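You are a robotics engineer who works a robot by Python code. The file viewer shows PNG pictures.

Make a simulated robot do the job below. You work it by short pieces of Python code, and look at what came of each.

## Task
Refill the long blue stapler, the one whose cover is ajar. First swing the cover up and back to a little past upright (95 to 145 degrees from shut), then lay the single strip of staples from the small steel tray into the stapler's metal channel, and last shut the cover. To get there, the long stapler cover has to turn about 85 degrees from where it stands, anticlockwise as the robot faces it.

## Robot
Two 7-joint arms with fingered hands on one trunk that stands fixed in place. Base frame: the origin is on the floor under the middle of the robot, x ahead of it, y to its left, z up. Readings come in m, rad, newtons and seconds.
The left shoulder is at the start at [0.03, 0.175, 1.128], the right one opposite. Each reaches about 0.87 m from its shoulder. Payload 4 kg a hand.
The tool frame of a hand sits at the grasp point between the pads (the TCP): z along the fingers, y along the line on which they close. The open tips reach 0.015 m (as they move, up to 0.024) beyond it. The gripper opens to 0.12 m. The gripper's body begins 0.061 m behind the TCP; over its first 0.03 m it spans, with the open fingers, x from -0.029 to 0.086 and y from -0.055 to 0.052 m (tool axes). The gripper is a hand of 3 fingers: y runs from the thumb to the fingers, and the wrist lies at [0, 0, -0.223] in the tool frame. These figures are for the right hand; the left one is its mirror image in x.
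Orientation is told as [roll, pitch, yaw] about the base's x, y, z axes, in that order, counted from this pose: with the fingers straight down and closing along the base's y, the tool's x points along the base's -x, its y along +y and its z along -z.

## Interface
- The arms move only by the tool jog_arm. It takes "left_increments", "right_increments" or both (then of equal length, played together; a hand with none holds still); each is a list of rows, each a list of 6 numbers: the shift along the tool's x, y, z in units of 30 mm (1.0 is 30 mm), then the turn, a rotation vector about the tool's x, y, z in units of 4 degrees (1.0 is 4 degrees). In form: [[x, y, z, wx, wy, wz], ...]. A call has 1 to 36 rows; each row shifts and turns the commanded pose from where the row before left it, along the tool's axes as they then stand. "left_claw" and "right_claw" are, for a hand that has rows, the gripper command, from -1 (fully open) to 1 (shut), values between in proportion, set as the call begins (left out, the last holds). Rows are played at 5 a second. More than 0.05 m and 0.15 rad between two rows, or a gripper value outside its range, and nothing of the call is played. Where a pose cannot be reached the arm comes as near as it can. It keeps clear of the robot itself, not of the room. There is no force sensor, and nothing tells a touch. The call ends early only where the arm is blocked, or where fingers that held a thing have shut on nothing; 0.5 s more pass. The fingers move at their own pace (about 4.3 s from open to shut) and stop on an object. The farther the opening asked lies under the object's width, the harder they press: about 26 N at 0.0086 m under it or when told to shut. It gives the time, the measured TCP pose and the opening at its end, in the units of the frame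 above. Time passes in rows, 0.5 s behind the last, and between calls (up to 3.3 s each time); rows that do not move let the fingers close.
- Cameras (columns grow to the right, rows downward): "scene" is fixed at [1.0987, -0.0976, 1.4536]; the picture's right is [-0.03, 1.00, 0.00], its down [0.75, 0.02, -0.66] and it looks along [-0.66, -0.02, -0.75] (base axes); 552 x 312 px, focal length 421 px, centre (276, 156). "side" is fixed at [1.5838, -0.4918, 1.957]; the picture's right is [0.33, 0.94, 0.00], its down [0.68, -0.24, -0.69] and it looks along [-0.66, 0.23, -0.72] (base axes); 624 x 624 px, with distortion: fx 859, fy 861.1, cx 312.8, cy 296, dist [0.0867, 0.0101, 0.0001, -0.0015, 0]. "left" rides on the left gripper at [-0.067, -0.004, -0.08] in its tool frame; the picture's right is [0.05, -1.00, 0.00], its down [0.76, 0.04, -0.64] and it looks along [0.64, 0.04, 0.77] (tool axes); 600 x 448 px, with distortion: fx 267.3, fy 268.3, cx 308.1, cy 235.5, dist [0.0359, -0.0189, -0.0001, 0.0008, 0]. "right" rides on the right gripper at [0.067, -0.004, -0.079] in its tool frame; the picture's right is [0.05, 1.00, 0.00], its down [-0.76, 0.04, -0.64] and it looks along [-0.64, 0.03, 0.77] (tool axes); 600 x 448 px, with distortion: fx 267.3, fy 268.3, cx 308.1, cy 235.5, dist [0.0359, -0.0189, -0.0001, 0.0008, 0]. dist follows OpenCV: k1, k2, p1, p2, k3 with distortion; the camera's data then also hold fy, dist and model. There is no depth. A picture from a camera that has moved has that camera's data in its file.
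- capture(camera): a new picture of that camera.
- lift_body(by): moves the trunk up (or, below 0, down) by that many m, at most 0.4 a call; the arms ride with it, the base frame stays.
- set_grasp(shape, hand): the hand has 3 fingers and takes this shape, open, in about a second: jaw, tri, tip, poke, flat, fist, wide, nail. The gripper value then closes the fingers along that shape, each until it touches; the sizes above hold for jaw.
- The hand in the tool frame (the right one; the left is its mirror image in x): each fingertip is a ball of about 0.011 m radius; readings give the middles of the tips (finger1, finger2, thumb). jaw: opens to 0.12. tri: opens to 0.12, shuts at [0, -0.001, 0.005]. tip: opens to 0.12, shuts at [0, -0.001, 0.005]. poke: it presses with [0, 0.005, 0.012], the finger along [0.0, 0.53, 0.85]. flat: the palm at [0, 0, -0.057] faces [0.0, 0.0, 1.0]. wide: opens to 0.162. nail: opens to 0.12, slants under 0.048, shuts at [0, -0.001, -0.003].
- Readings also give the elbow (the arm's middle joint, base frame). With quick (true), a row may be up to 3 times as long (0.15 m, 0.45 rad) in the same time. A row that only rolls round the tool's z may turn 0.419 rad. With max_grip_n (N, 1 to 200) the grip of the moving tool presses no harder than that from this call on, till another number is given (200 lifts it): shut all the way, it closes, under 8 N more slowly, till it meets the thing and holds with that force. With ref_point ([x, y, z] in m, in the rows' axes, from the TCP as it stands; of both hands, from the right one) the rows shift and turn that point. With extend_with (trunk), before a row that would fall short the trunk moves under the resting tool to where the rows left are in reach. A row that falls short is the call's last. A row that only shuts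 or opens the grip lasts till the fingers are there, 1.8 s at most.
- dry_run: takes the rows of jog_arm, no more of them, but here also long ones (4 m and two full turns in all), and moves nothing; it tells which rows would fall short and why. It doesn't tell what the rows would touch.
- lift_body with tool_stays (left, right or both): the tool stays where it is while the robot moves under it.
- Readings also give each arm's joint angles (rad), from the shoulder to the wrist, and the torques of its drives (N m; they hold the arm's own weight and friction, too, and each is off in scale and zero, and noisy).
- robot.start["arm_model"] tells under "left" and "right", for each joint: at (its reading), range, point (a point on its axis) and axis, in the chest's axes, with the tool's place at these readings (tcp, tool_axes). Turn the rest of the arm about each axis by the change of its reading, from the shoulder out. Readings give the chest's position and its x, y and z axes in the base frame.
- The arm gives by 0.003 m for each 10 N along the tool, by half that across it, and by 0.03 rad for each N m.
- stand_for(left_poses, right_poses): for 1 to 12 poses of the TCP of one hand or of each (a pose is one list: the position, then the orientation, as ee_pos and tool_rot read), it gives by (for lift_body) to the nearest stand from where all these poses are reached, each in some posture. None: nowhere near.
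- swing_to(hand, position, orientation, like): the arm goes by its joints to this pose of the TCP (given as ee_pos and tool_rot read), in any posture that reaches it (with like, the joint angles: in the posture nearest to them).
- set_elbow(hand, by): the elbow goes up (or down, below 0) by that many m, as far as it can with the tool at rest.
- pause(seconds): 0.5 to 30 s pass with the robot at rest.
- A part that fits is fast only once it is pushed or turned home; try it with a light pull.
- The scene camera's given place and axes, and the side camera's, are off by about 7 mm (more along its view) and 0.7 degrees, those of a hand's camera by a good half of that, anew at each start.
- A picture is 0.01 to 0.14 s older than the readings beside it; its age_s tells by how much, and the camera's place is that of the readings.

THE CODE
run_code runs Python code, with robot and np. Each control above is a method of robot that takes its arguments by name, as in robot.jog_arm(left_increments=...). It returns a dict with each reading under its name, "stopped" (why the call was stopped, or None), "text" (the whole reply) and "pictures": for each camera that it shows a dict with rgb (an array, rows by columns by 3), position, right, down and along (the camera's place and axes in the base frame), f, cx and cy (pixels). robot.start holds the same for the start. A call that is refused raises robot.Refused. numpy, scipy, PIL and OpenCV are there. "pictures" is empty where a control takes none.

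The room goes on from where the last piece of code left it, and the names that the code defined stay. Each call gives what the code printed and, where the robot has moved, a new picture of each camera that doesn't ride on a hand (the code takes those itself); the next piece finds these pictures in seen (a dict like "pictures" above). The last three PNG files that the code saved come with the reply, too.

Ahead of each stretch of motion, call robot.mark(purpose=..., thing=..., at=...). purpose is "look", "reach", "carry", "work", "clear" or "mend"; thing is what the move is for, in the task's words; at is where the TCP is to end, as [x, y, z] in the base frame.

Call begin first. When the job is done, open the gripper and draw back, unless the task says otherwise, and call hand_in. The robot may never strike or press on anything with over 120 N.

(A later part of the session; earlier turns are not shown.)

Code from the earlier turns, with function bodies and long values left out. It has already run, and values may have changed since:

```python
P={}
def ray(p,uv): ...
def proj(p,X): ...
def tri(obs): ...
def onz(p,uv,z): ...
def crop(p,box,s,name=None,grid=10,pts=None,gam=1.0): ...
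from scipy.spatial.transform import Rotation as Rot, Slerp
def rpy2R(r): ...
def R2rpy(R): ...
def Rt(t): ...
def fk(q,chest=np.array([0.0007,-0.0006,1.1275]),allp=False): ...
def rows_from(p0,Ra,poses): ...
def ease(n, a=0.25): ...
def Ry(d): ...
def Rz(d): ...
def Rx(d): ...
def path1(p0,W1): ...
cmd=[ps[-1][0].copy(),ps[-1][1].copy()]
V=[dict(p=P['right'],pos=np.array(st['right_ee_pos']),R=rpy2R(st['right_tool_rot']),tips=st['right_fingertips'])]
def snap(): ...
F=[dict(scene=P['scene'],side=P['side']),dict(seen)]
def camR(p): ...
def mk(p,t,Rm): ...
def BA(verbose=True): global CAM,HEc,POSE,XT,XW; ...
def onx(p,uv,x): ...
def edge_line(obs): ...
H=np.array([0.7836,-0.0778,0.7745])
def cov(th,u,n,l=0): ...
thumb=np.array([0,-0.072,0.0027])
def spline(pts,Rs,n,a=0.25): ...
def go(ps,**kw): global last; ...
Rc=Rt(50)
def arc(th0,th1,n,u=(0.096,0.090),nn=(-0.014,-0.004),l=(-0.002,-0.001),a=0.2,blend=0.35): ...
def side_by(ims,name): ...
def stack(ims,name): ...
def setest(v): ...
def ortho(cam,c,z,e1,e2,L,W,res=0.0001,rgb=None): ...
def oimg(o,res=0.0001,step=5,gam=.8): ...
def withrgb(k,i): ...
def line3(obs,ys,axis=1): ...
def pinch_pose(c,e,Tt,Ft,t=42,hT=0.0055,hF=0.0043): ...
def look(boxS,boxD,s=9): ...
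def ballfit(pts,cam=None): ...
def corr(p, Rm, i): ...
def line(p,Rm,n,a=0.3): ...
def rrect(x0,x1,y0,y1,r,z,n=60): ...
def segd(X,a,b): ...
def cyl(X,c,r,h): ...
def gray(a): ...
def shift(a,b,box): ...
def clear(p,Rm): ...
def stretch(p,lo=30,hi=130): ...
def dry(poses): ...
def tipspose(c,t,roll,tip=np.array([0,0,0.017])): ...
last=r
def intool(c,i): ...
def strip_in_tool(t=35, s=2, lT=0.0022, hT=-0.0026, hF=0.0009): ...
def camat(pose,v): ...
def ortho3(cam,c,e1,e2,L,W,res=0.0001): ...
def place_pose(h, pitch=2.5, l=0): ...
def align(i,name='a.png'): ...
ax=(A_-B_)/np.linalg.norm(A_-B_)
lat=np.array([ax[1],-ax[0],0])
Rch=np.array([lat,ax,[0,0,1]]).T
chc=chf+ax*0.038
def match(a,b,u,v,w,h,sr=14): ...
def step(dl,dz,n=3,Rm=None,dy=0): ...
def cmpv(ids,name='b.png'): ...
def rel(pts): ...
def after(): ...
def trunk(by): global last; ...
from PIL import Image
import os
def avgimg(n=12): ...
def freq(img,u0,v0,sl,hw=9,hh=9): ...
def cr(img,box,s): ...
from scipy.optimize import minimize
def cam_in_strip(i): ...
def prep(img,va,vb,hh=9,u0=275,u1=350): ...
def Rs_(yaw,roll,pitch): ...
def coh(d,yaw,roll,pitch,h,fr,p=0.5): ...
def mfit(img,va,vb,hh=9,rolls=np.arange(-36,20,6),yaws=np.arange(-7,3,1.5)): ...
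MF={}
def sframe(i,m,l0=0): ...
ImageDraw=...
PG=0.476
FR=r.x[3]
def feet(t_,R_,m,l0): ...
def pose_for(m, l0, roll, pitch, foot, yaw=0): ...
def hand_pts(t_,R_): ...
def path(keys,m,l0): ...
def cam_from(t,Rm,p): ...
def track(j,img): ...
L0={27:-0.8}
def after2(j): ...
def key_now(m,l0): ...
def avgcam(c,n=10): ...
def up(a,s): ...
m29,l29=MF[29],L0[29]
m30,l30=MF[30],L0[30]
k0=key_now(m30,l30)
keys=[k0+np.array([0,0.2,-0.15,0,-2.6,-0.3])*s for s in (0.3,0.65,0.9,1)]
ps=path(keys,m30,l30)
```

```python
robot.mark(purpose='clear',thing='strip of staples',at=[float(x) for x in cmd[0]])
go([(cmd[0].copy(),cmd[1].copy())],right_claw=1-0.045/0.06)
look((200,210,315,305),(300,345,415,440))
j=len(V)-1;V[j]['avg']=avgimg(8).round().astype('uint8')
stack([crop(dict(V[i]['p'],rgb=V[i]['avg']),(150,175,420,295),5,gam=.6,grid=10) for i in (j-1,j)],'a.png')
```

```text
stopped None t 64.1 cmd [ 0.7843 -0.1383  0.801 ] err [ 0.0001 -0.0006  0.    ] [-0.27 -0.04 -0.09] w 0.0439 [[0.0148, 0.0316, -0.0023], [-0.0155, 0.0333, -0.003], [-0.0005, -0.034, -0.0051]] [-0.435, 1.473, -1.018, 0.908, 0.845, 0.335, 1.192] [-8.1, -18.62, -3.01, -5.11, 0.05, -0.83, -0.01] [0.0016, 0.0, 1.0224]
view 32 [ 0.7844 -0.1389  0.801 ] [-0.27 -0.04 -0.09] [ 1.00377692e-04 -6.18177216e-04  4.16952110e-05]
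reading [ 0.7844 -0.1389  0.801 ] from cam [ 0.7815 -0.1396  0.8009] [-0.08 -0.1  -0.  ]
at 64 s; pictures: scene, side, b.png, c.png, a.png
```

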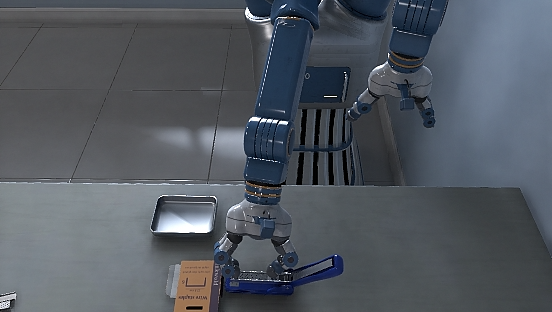

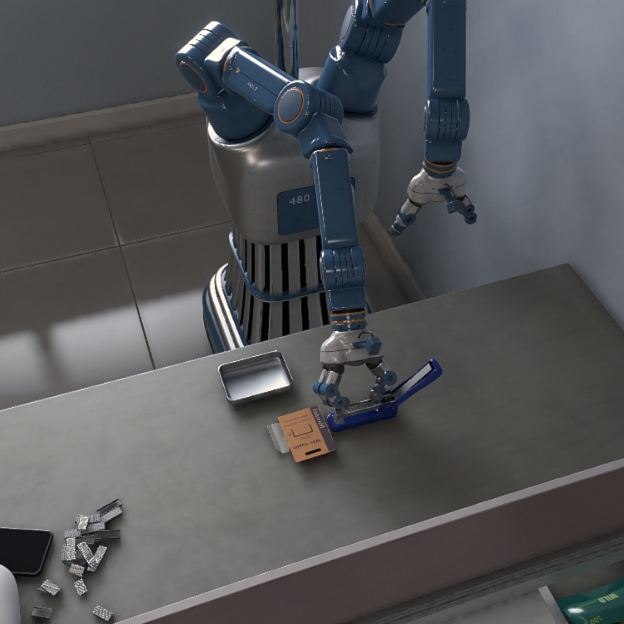

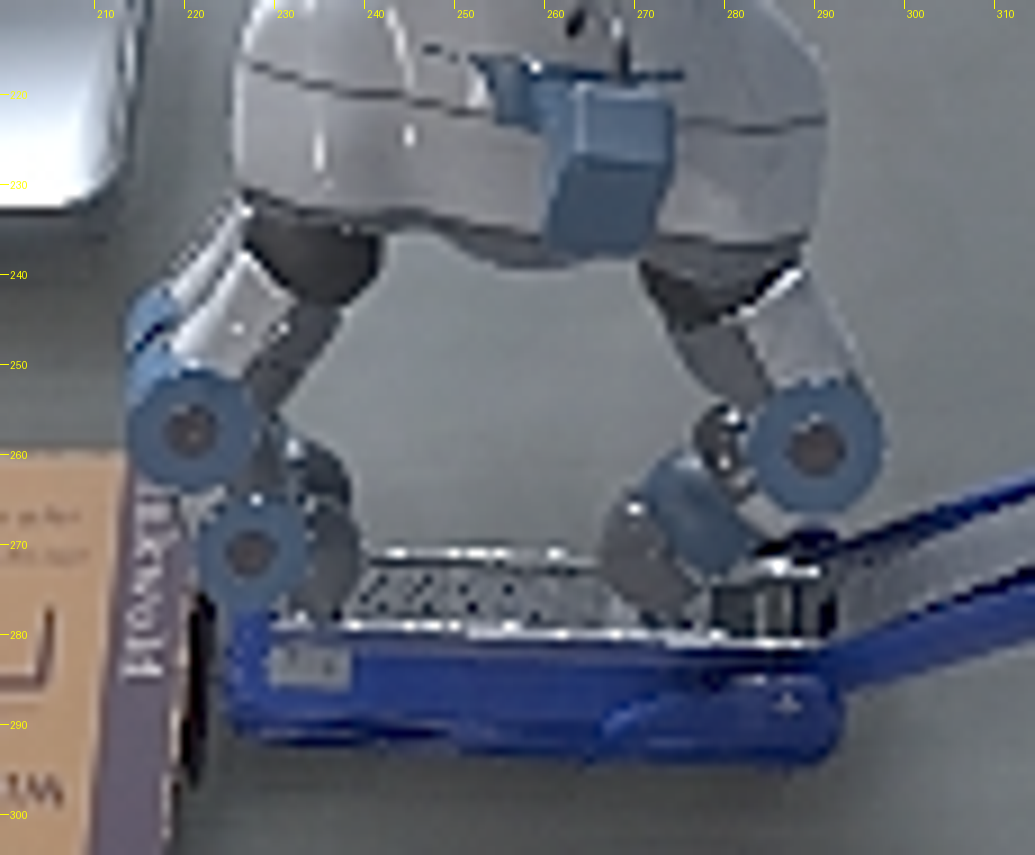

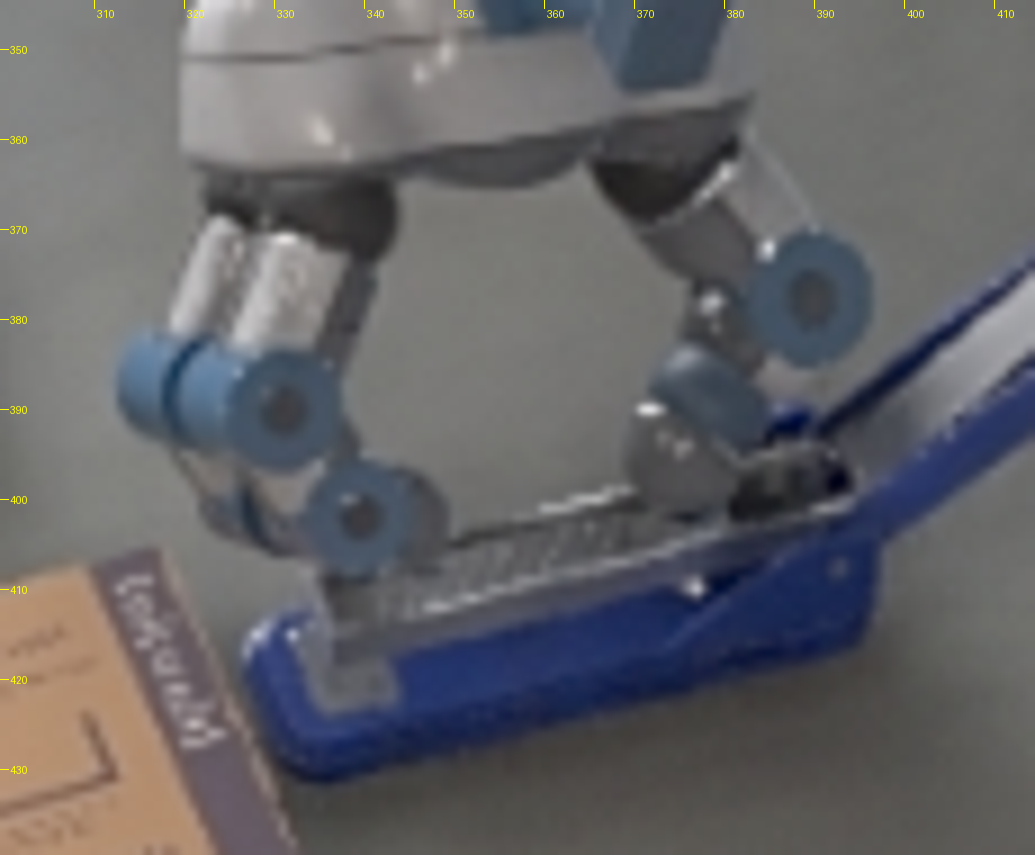

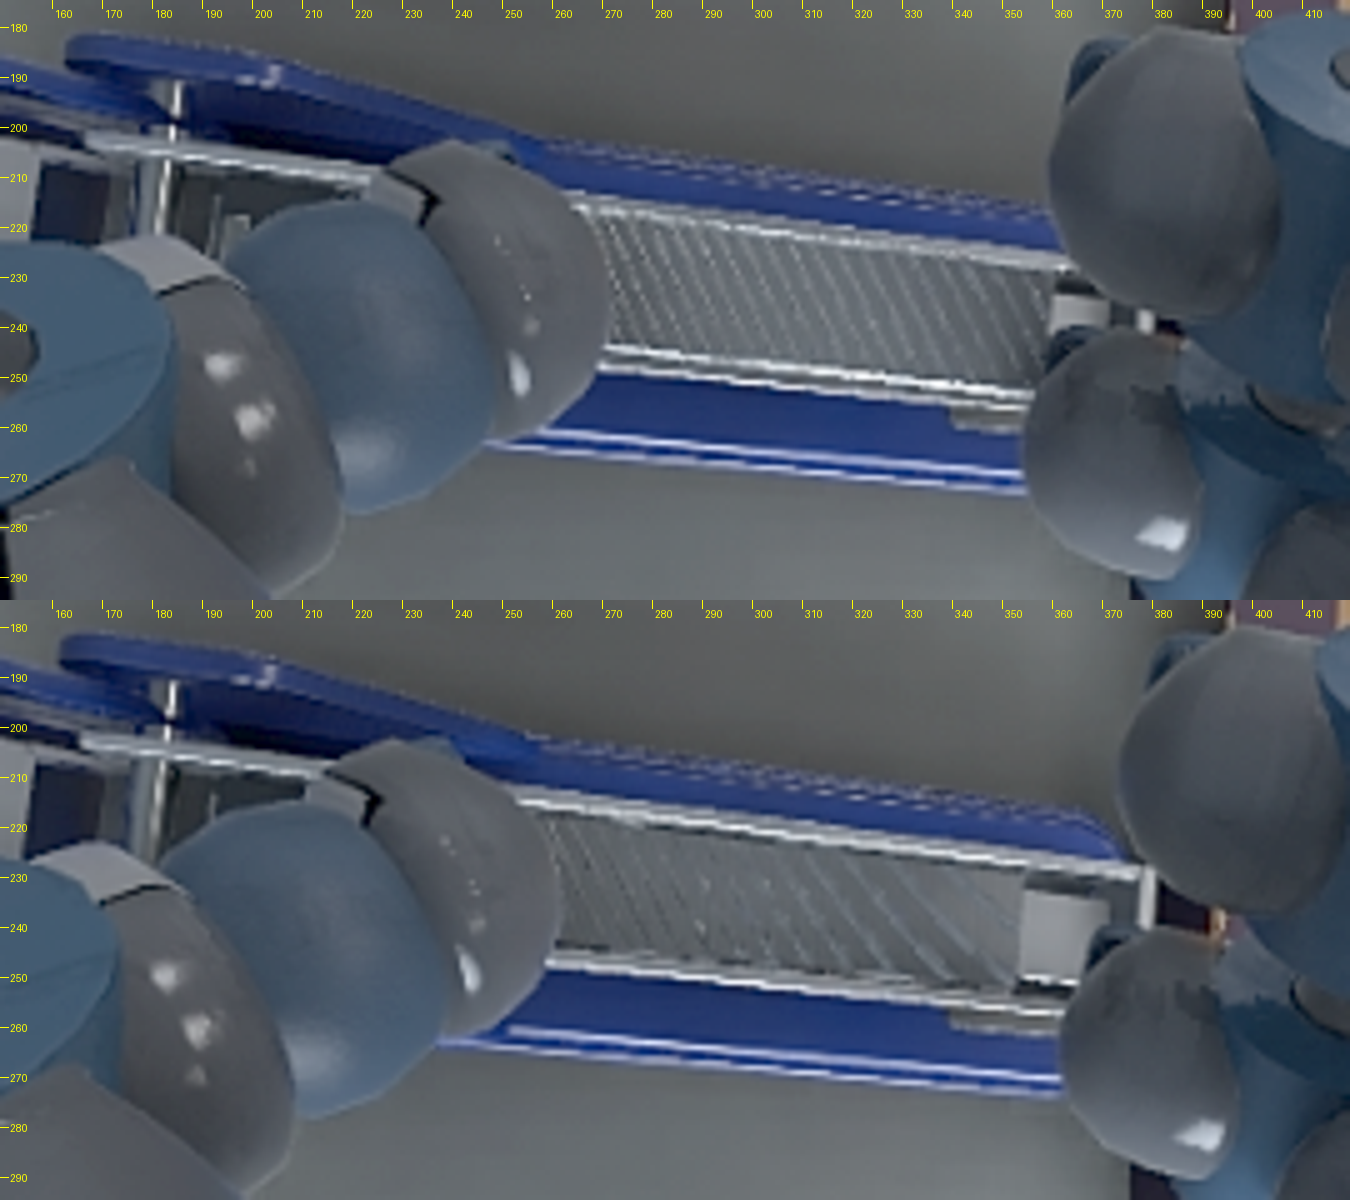

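```python
track(32,V[32]['avg']);BA(False)
d=prep(V[32]['avg'],231.5,241,9,262,351)
best=max((coh(d,y,r,b,h,FR,PG),y,r,b,h) for y in np.arange(-5,0,1) for r in (3,9,15) for b in (0,3,6,9) for h in np.arange(-13,-2,.7))
r=minimize(lambda q:-coh(d,*q,FR,PG),np.array(best[1:])+.01,method='Powell');print(r.x,r.fun)
cc,Rw=sframe(32,r.x,0);print('ypr',Rot.from_matrix(Rch.T@Rw).as_euler('ZXY',degrees=True).round(2),(Rch.T@(cc-chc)*1e3).round(2))
print(H,thumb,Rc)
crop(dict(F[32]['scene'],rgb=avgcam('scene').astype('uint8')),(270,240,360,305),14,'a.png',gam=.7,grid=5)
crop(dict(F[32]['side'],rgb=avgcam('side').astype('uint8')),(370,345,460,425),12,'b.png',gam=.7,grid=5)
side_by([crop(P['scene'],(205,245,305,305),8,gam=.7,grid=10),crop(P['side'],(310,365,410,440),8,gam=.7,grid=10)],'c.png')
```

```text
slot [ 0.454 -0.212] 0.928
rearF [ 0.48  -0.298] 0.877
[-4.3106996  11.82520686  6.20912958 -6.73695235] -0.47977694446256625
ypr [-0.36 -0.09  2.74] [ 1.88 -1.13 -1.15]
[ 0.7836 -0.0778  0.7745] [ 0.     -0.072   0.0027] [[ 0.64278761  0.          0.76604444]
 [ 0.         -1.          0.        ]
 [ 0.76604444  0.         -0.64278761]]
at 64 s; pictures: a.png, b.png, c.png
```

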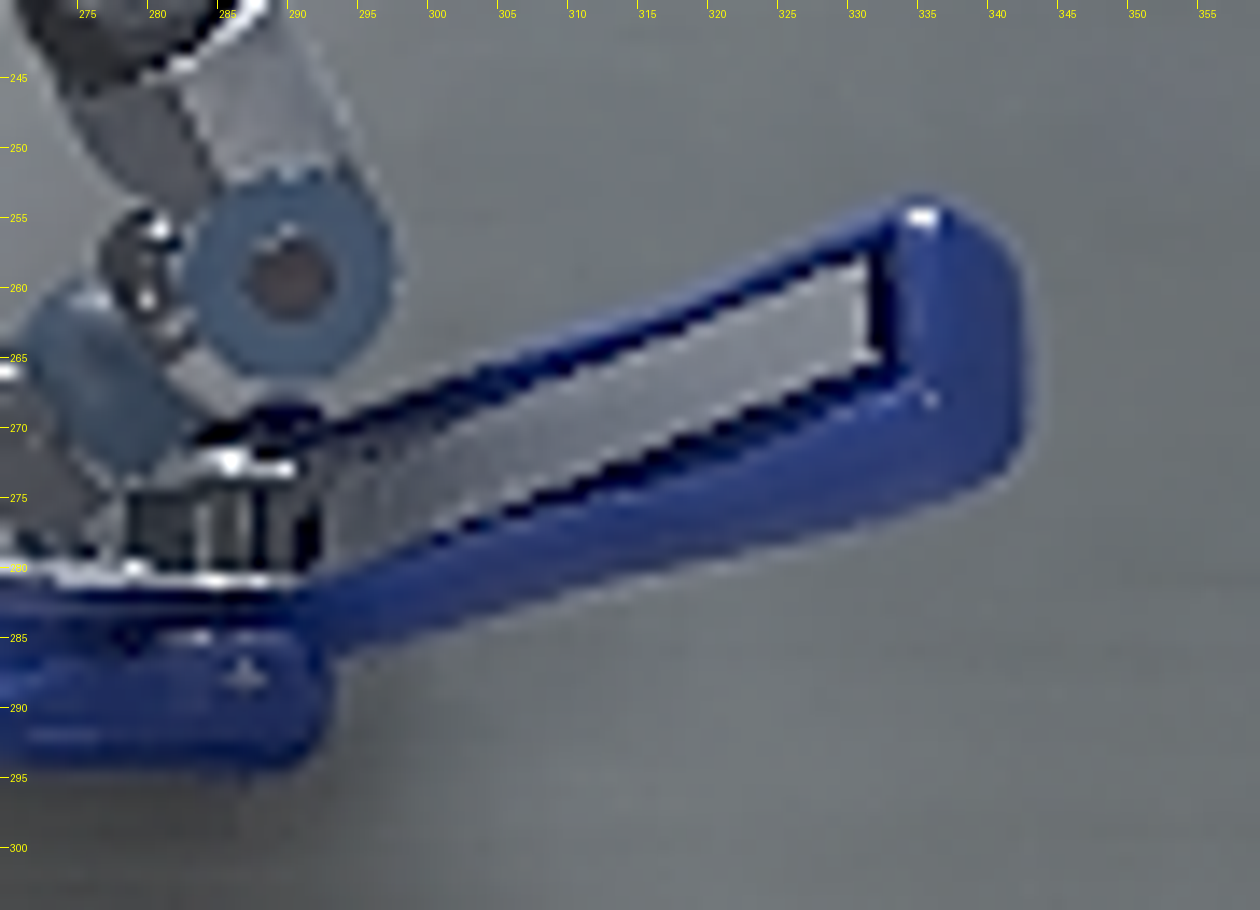

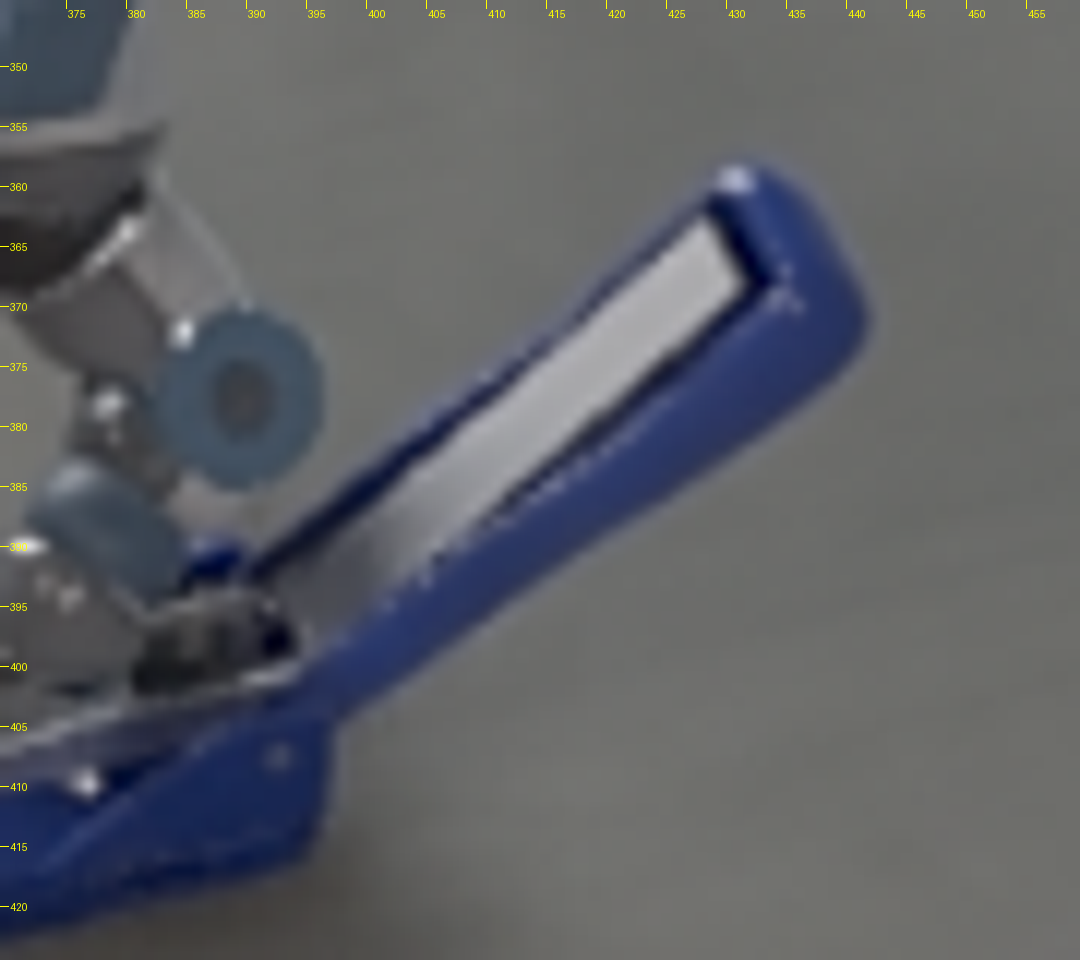

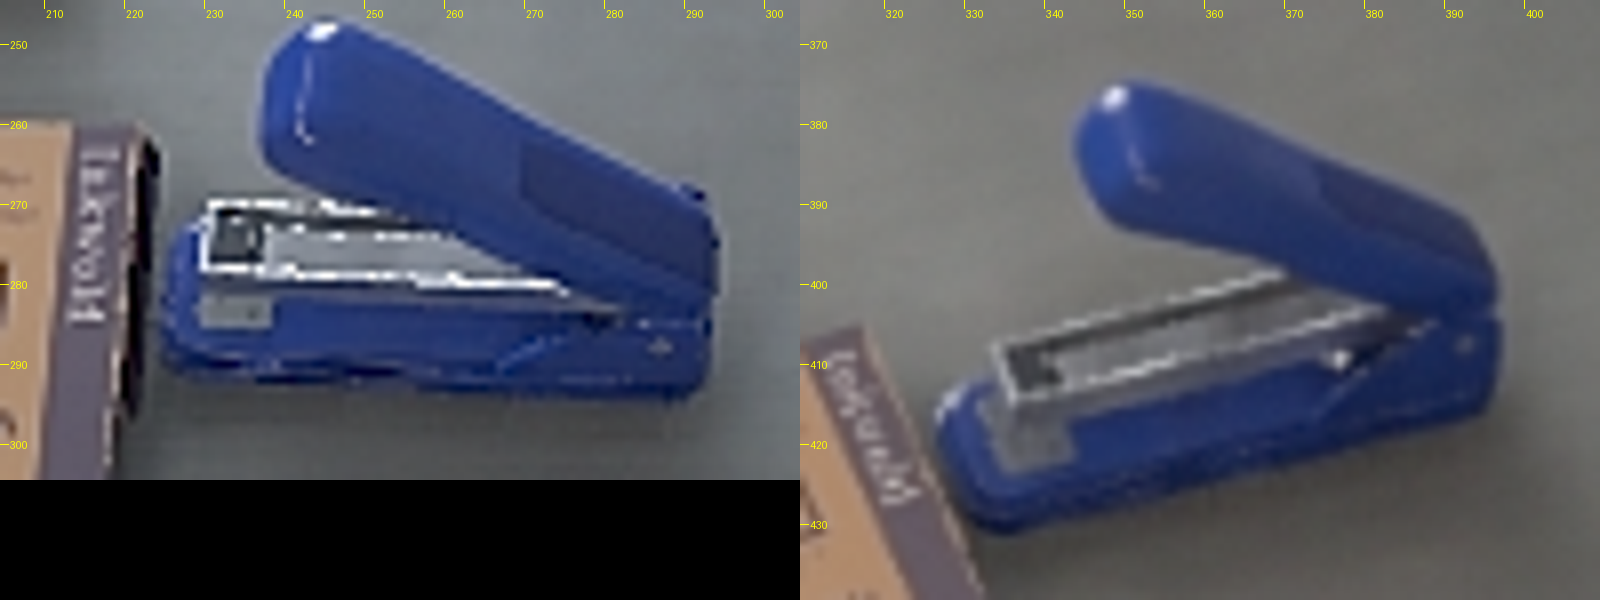

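```python
def overlay(cam,img,box,s,th,u0=-0.008,u1=0.108,n0=0.006,n1=0.024,w=0.0125,extra=None):
    im=crop(dict(cam,rgb=img),box,s,gam=.7);dr=ImageDraw.Draw(im)
    def P_(X):
        uv=proj(cam,np.array(X));return [((u+.5-box[0])*s,(v+.5-box[1])*s) for u,v in uv]
    for l,col in((w,'red'),(-w,'yellow')):
        dr.line(P_([cov(th,u,n,l) for u,n in((u0,n0),(u1,n0),(u1,n1),(u0,n1),(u0,n0))]),fill=col)
    for u,n in((u1,n0),(u1,n1)):dr.line(P_([cov(th,u,n,l) for l in(-w,w)]),fill='white')
    dr.line(P_([cov(0,0,0,l) for l in(-0.016,0.016)]),fill='lime')
    return im
print((Rch.T@(H-chc)*1e3))
print('pin',Rch.T@(tri([(CAM['S'],(287,287.2)),(CAM['D'],(392.3,407.1))])[0]-chc)*1e3)
H_old=H.copy();H=chc+Rch@np.array([0.0004,0.0592,-0.0095])
aS=avgcam('scene').astype('uint8');aD=avgcam('side').astype('uint8')
side_by([overlay(CAM['S'],aS,(270,240,355,305),9,134),overlay(CAM['D'],aD,(370,345,455,425),9,134)],'a.png')
side_by([overlay(CAM['S'],P['scene']['rgb'],(220,240,305,305),9,35),overlay(CAM['D'],P['side']['rgb'],(325,360,410,435),9,35)],'b.png')
stack([overlay(CAM[5],V[5]['p']['rgb'],(0,50,400,300),3,133),overlay(CAM[15],V[15]['p']['rgb'],(0,0,400,200),3,133)],'c.png')
print(cmd[1],last['right_elbow'])
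```

```text
[-1.34796331 59.70886204 -9.92116971]
pin [15.94397509 57.83870772 -6.61782239]
[[ 0.72547079  0.0199875   0.68796267]
 [ 0.14080029 -0.98274783 -0.11992486]
 [ 0.67369682  0.18386733 -0.7157691 ]] [0.3436, -0.0769, 1.0729]
at 64 s; pictures: a.png, b.png, c.png
```

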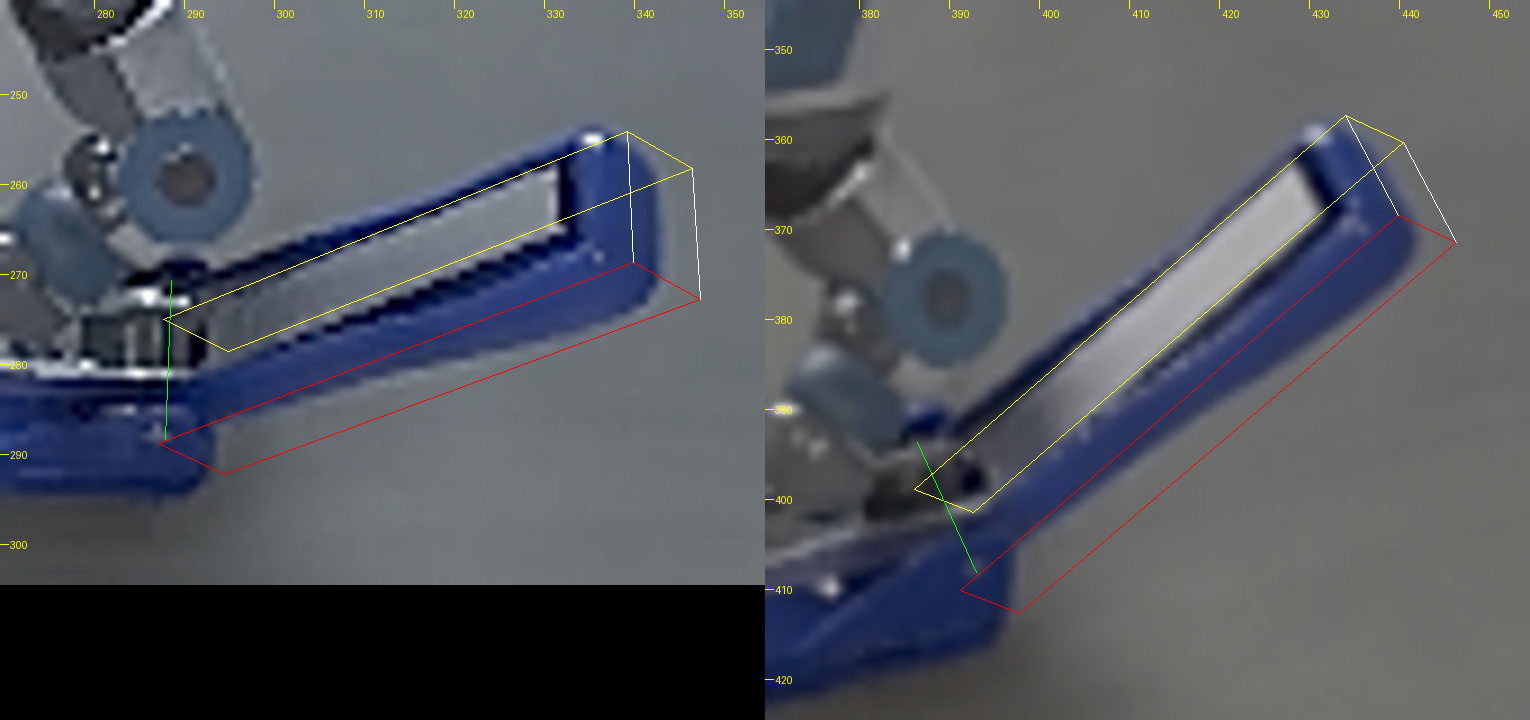

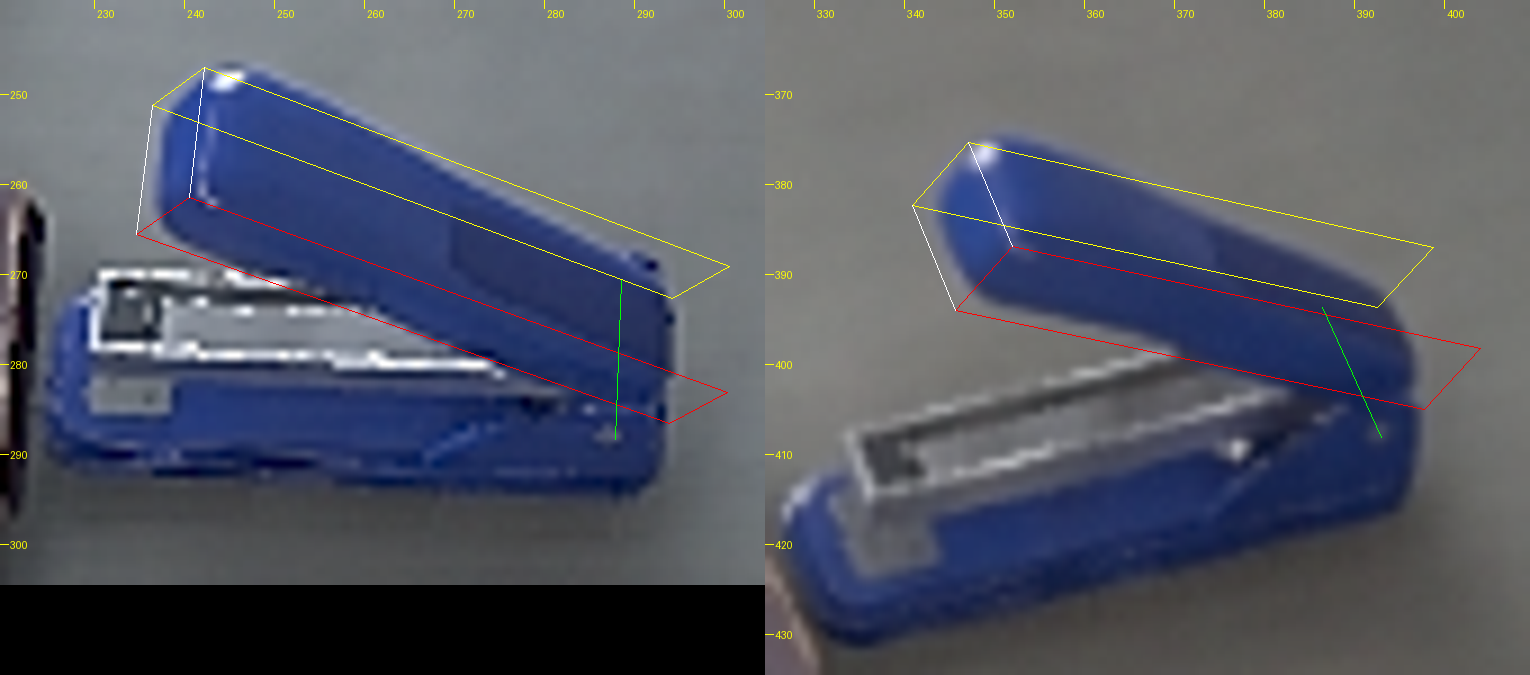

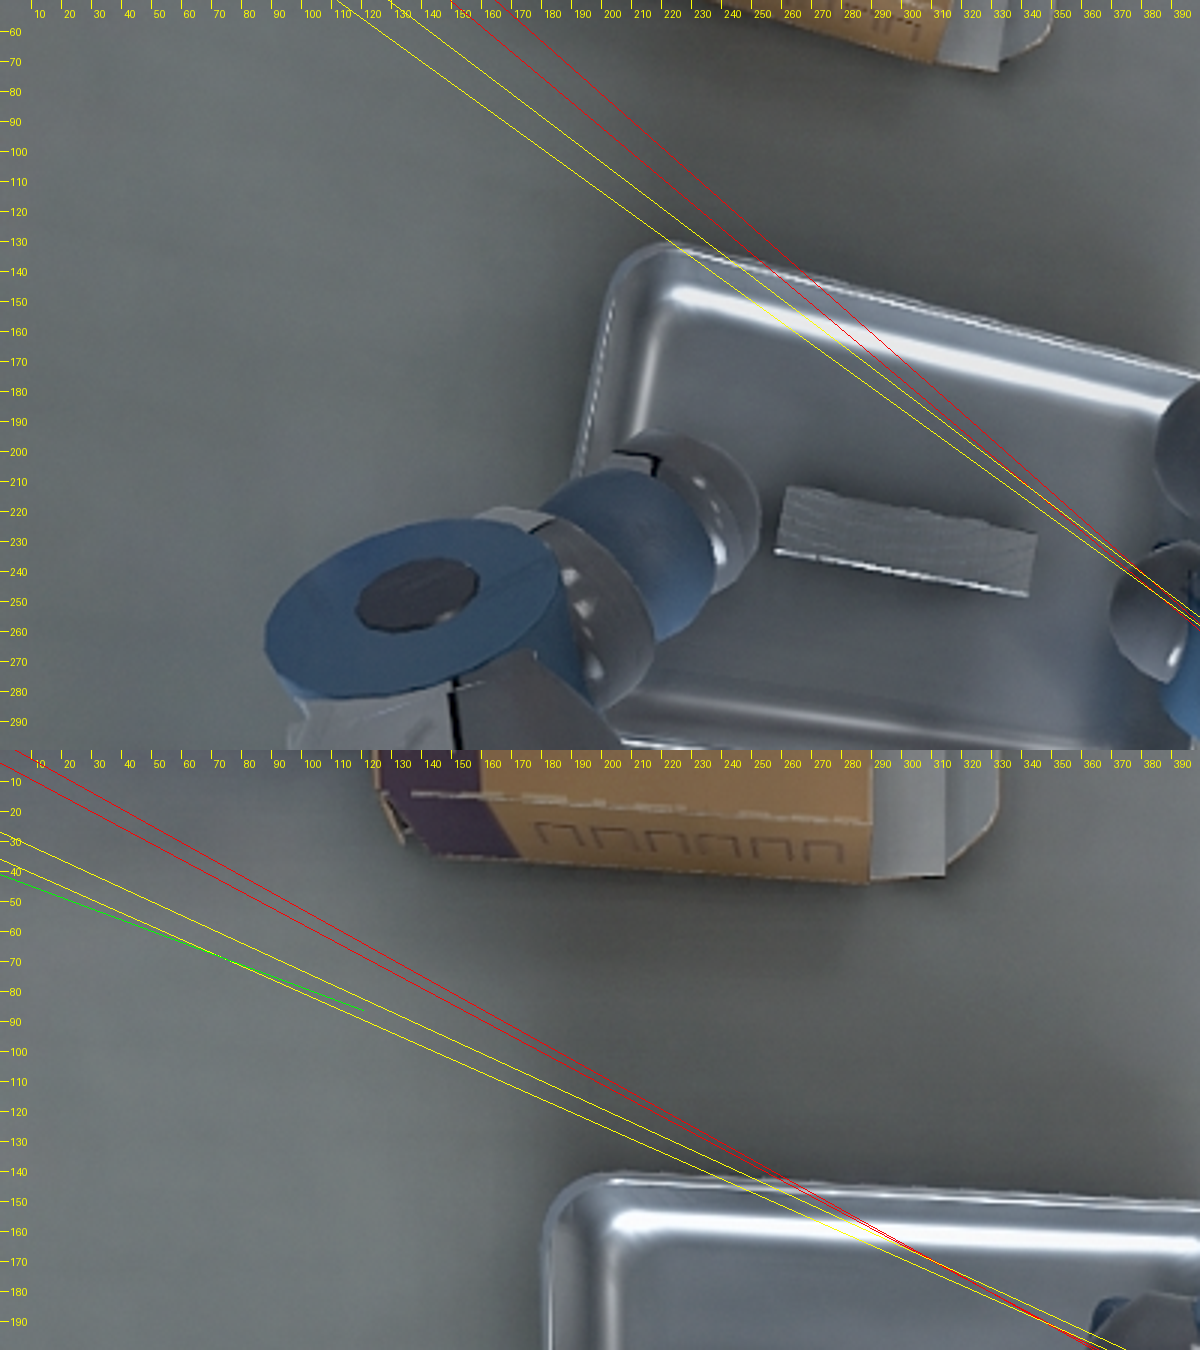

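```python
for i,uv in((28,(185,190)),(29,(183.3,195.5)),(32,(182.7,193))):
    print([ (Rch.T@(onz(CAM[i],uv,chc[2]+z)-chc)*1e3).round(1).tolist() for z in(-0.004,-0.007)])
H=chc+Rch@np.array([0.0004,0.058,-0.006])
kw=dict(u1=0.104,n0=0.003,n1=0.022)
side_by([overlay(CAM['S'],aS,(270,240,355,305),9,135,**kw),overlay(CAM['D'],aD,(370,345,455,425),9,135,**kw)],'a.png')
side_by([overlay(CAM['S'],P['scene']['rgb'],(220,240,305,305),9,36,**kw),overlay(CAM['D'],P['side']['rgb'],(325,360,410,435),9,36,**kw)],'b.png')
stack([overlay(CAM[4],V[4]['p']['rgb'],(0,100,450,300),3,134,**kw),overlay(CAM[2],V[2]['p']['rgb'],(0,100,450,330),3,36,**kw)],'c.png')
pt=tri([(CAM['S'],(331,261.2)),(CAM['D'],(429.5,364.7))])[0];print('plate end',Rch.T@(pt-chc)*1e3)
print([ (i,V[i]['pos']) for i in range(5)])
```

```text
[[12.3, 57.6, -4.0], [12.2, 58.3, -7.0]]
[[12.9, 57.6, -4.0], [13.0, 58.4, -7.0]]
[[13.4, 57.8, -4.0], [13.9, 58.5, -7.0]]
plate end [  1.11254362 124.99740933  64.63654143]
[(0, array([ 0.5223, -0.3332,  1.0368])), (1, array([ 0.6657, -0.2753,  0.8395])), (2, array([ 0.7772, -0.2367,  0.8197])), (3, array([ 0.779 , -0.1864,  0.8588])), (4, array([ 0.7822, -0.1058,  0.8505]))]
at 64 s; pictures: a.png, b.png, c.png
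```

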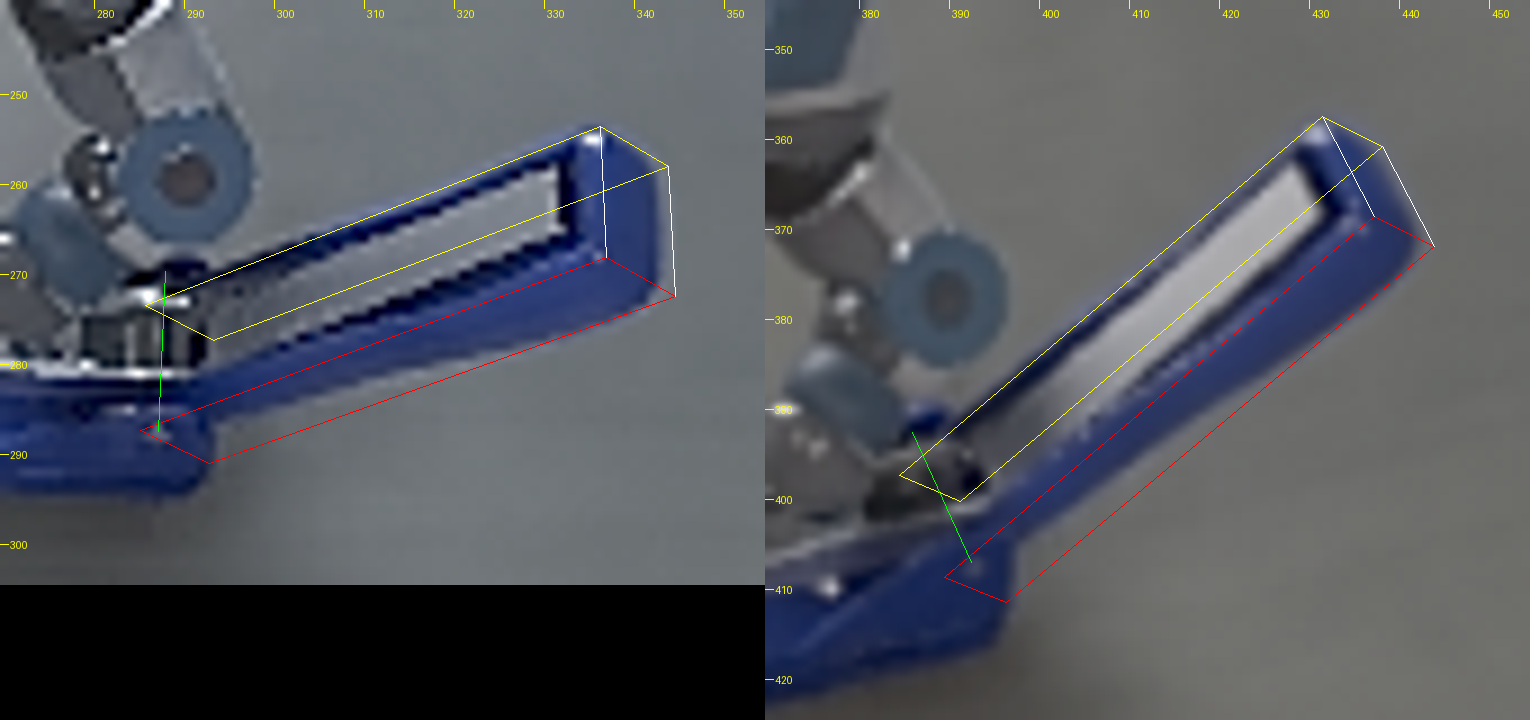

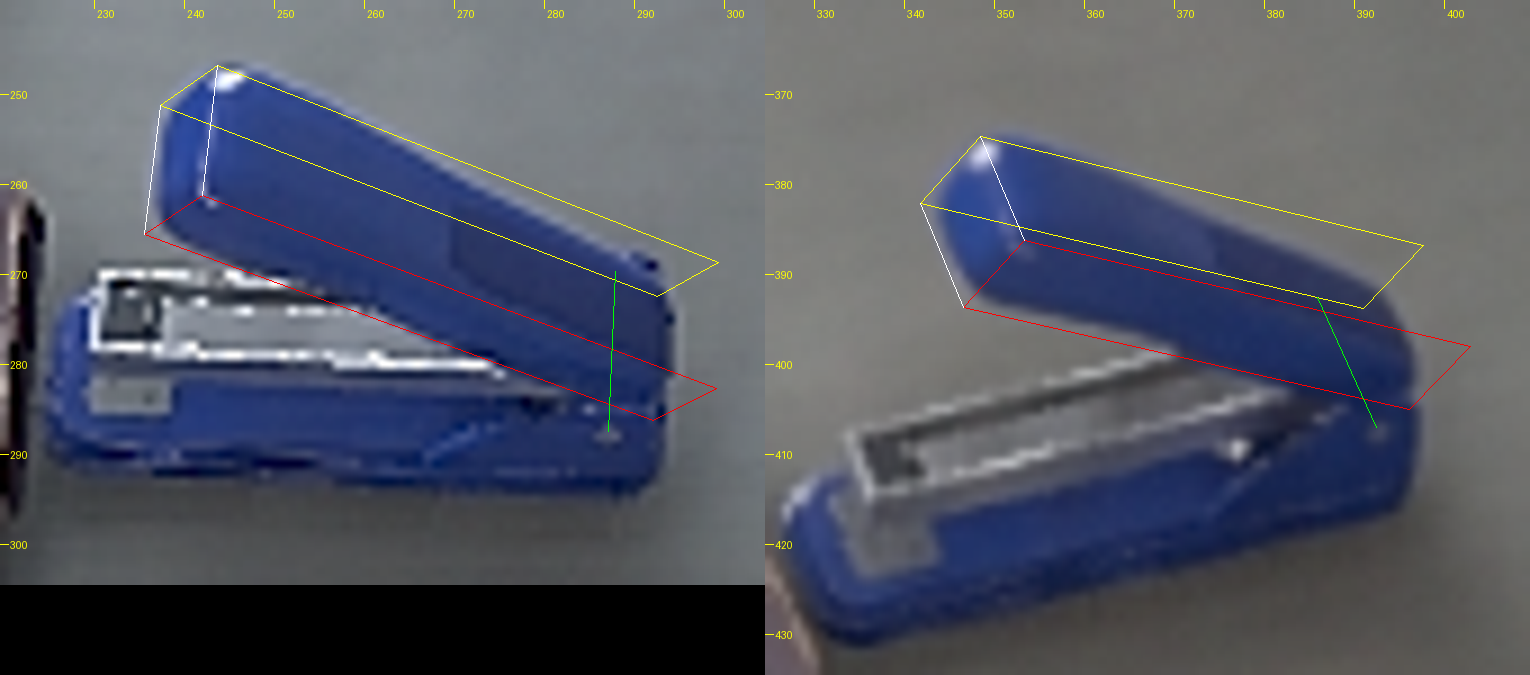

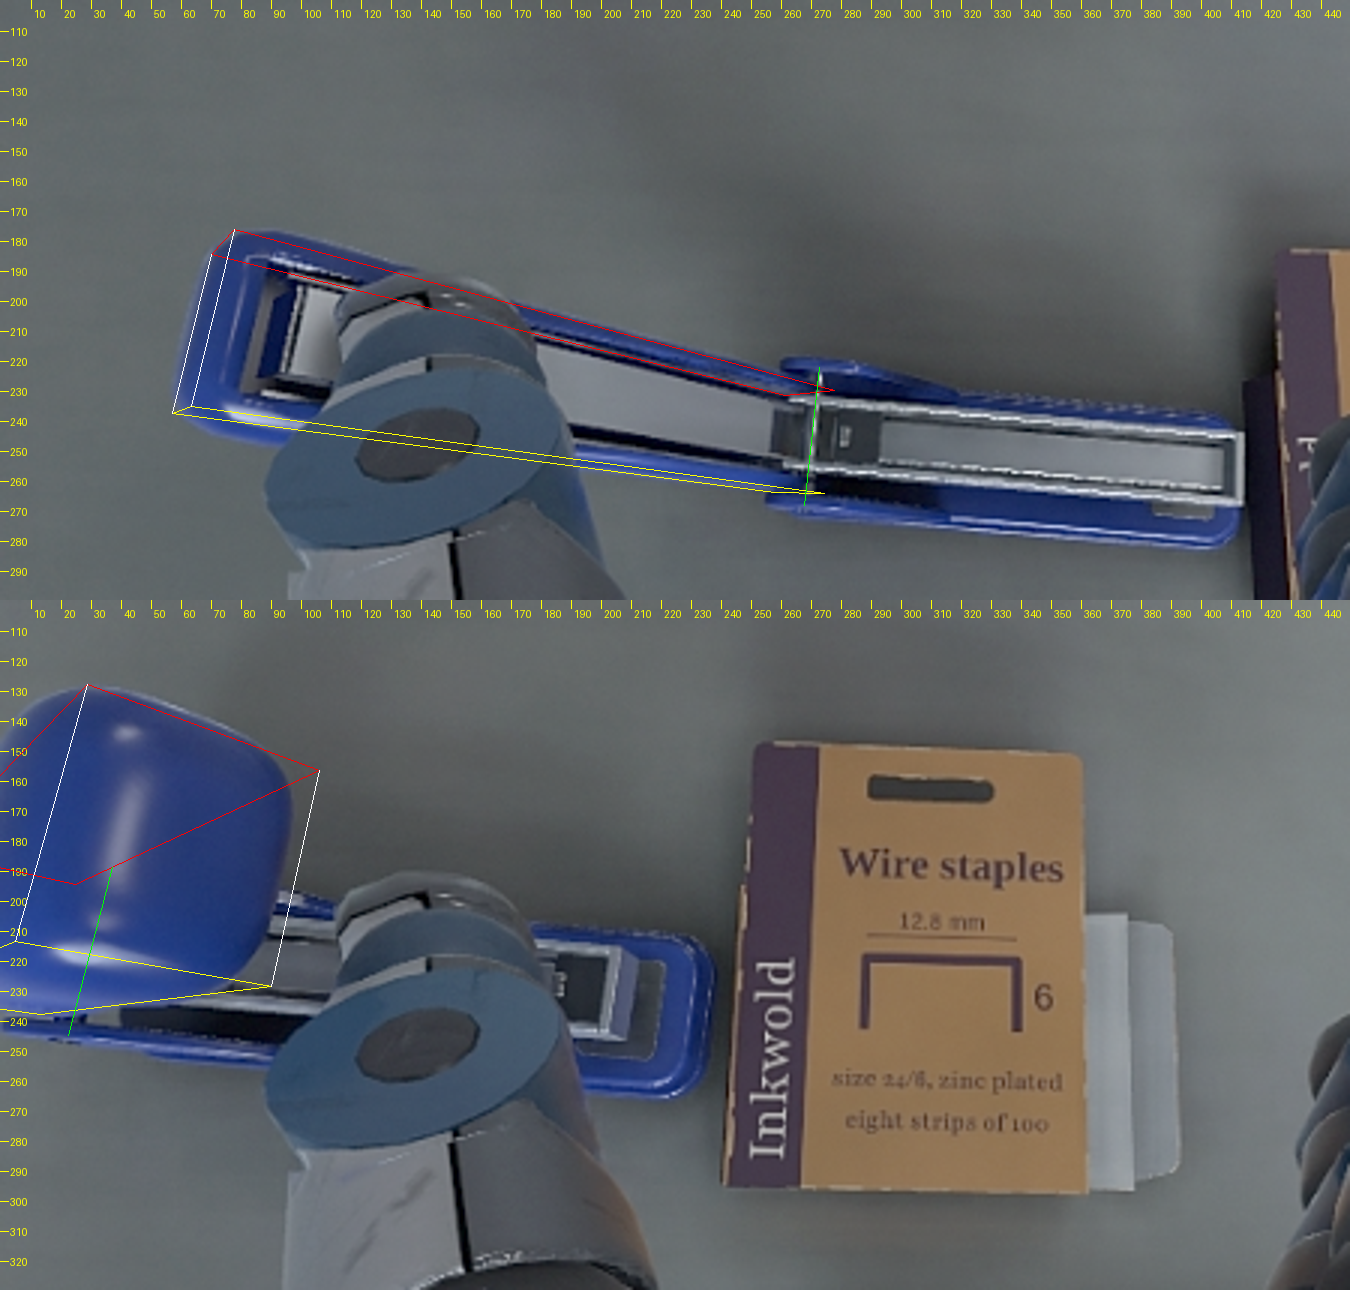

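```python
thO=np.array([0,-0.069,0.005])
def Rclose(t=56,psi=16,up=0.25):
    t,psi=np.radians([t,psi]);z=np.array([np.sin(t)*np.cos(psi),-np.sin(t)*np.sin(psi),-np.cos(t)])
    y0=np.cross(z,[0,0,1.]);y0/=np.linalg.norm(y0);x0=np.cross(y0,z);a=np.arcsin(up/x0[2])
    y=y0*np.cos(a)+x0*np.sin(a);return np.array([np.cross(y,z),y,z]).T
Rk=Rclose();print(Rk.round(2),np.degrees(Rot.from_matrix(Rk@cmd[1].T).magnitude()))
pend=cov(135,0.092,0.041,0)-Rk@thO
pts=[cmd[0],cmd[0]+[-0.002,0.001,0.013],np.array([0.757,-0.122,0.838]),np.array([0.741,-0.010,0.829])-Rk@thO,np.array([0.760,0.019,0.816])-Rk@thO,pend]
sl=Slerp([0,1],Rot.from_matrix([cmd[1],Rk]));Rs=[sl(s).as_matrix() for s in(0,0.03,0.4,0.9,1,1)]
psA=spline(pts,Rs,20,0.15)
def dcover(X,th):
    d=X-H;t=np.radians(th);a=-(d@ax);u=a*np.cos(t)+d[2]*np.sin(t);n=-a*np.sin(t)+d[2]*np.cos(t);l=d@lat
    return np.linalg.norm([max(0,u-0.104,-0.008-u),max(0,n-0.023,0.0-n),max(0,abs(l)-0.0145)])
for k,(p,Rm) in enumerate(psA):
    o=[]
    for f in (min(1,(k+2.5)/13.5),min(1,k/25)):
        yt=0.034+0.035*f;zt_=-0.005+0.010*min(1,2*f)
        sp=[((0,-yt,zt_),.012),((0,-yt+.003,zt_+.011),.005),((0,-max(yt,0.06+.012*f),-.035),.014),((-.015,yt,zt_),.011),((.015,yt,zt_),.011),((-.015,yt-.003,zt_+.011),.005),((0,-.03,-.08),.03),((.06,0,-.08),.025)]
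        o.append((round(min(dcover(p+Rm@np.array(c),135)-r for c,r in sp)*1e3),round(min((p+Rm@np.array(c))[2]-r-0.7852 for c,r in sp)*1e3)))
    print(k,p.round(3),o)
def carc(t0,t1,n,a=0.2,u=(0.092,0.088),nn=0.035):
    return [(cov(t0+(t1-t0)*s,u[0]+(u[1]-u[0])*s,nn,0)-Rk@thO,Rk) for s in ease(n,a)]
print(dry(psA));print(dry(psA[1::2]+carc(138,-1,24)))
```

```text
[[ 0.6  -0.1   0.8 ]
 [ 0.14 -0.96 -0.23]
 [ 0.79  0.25 -0.56]] 12.709361975490587
0 [ 0.784 -0.138  0.803] [(12, -1), (13, 2)]
1 [ 0.784 -0.138  0.808] [(14, 2), (16, 7)]
2 [ 0.782 -0.137  0.816] [(17, 9), (21, 14)]
3 [ 0.777 -0.134  0.824] [(18, 15), (26, 21)]
4 [ 0.77  -0.131  0.83 ] [(17, 19), (29, 26)]
5 [ 0.762 -0.125  0.835] [(15, 24), (28, 30)]
6 [ 0.753 -0.119  0.84 ] [(15, 28), (28, 34)]
7 [ 0.745 -0.112  0.844] [(16, 31), (28, 37)]
8 [ 0.739 -0.103  0.848] [(17, 33), (29, 39)]
9 [ 0.734 -0.094  0.85 ] [(18, 34), (28, 40)]
10 [ 0.731 -0.085  0.85 ] [(20, 34), (25, 40)]
11 [ 0.73  -0.075  0.849] [(20, 32), (22, 37)]
12 [ 0.732 -0.065  0.846] [(18, 29), (19, 33)]
13 [ 0.737 -0.055  0.842] [(15, 25), (14, 29)]
14 [ 0.744 -0.049  0.838] [(14, 21), (7, 24)]
15 [ 0.753 -0.046  0.835] [(11, 18), (3, 21)]
16 [ 0.762 -0.046  0.834] [(9, 17), (-1, 20)]
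17 [ 0.771 -0.048  0.834] [(8, 17), (-2, 20)]
18 [ 0.776 -0.05   0.834] [(6, 17), (-2, 20)]
19 [ 0.778 -0.051  0.835] [(6, 17), (-1, 19)]
every row is in reach
every row is in reach
at 64 s; pictures: scene, side
```

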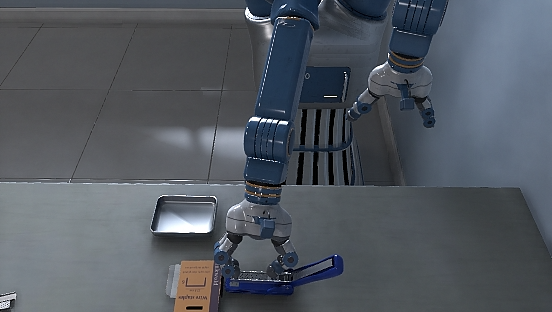

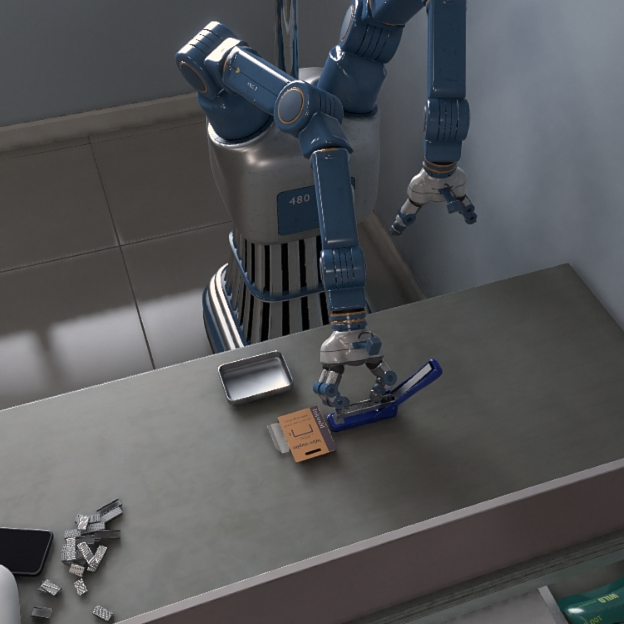

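```python
pend=cov(135,0.092,0.043,0)-Rk@thO
pts[-1]=pend;pts[-2]=np.array([0.760,0.021,0.815])-Rk@thO
psA=spline(pts,Rs,22,0.15)[1:]
robot.mark(purpose='reach',thing='cover of the long blue stapler',at=[float(x) for x in pend])
go(psA,right_claw=-1,max_grip_n=200)
look((215,205,370,305),(310,320,465,440),7)
```

```text
stopped None t 69.2 cmd [ 0.7783 -0.0495  0.8331] err [ 0.0008 -0.0021  0.0002] [ 0.34  0.17 -0.32] w 0.1197 [[0.0155, 0.0701, 0.0056], [-0.0148, 0.0695, 0.0049], [-0.0004, -0.0719, 0.0027]] [-0.688, 1.632, -1.234, 0.962, 0.555, 0.251, 1.843] [-7.82, -18.76, -3.95, -3.25, -0.22, -0.87, -0.02] [0.0016, -0.0001, 1.022]
view 33 [ 0.7791 -0.0516  0.8333] [ 0.34  0.17 -0.32] [ 0.00080544 -0.00209377  0.00018463]
reading [ 0.7791 -0.0516  0.8333] from cam [ 0.7772 -0.0518  0.8326] [-0.09 -0.07 -0.07]
at 69 s; pictures: scene, side, a.png, b.png, c.png
```

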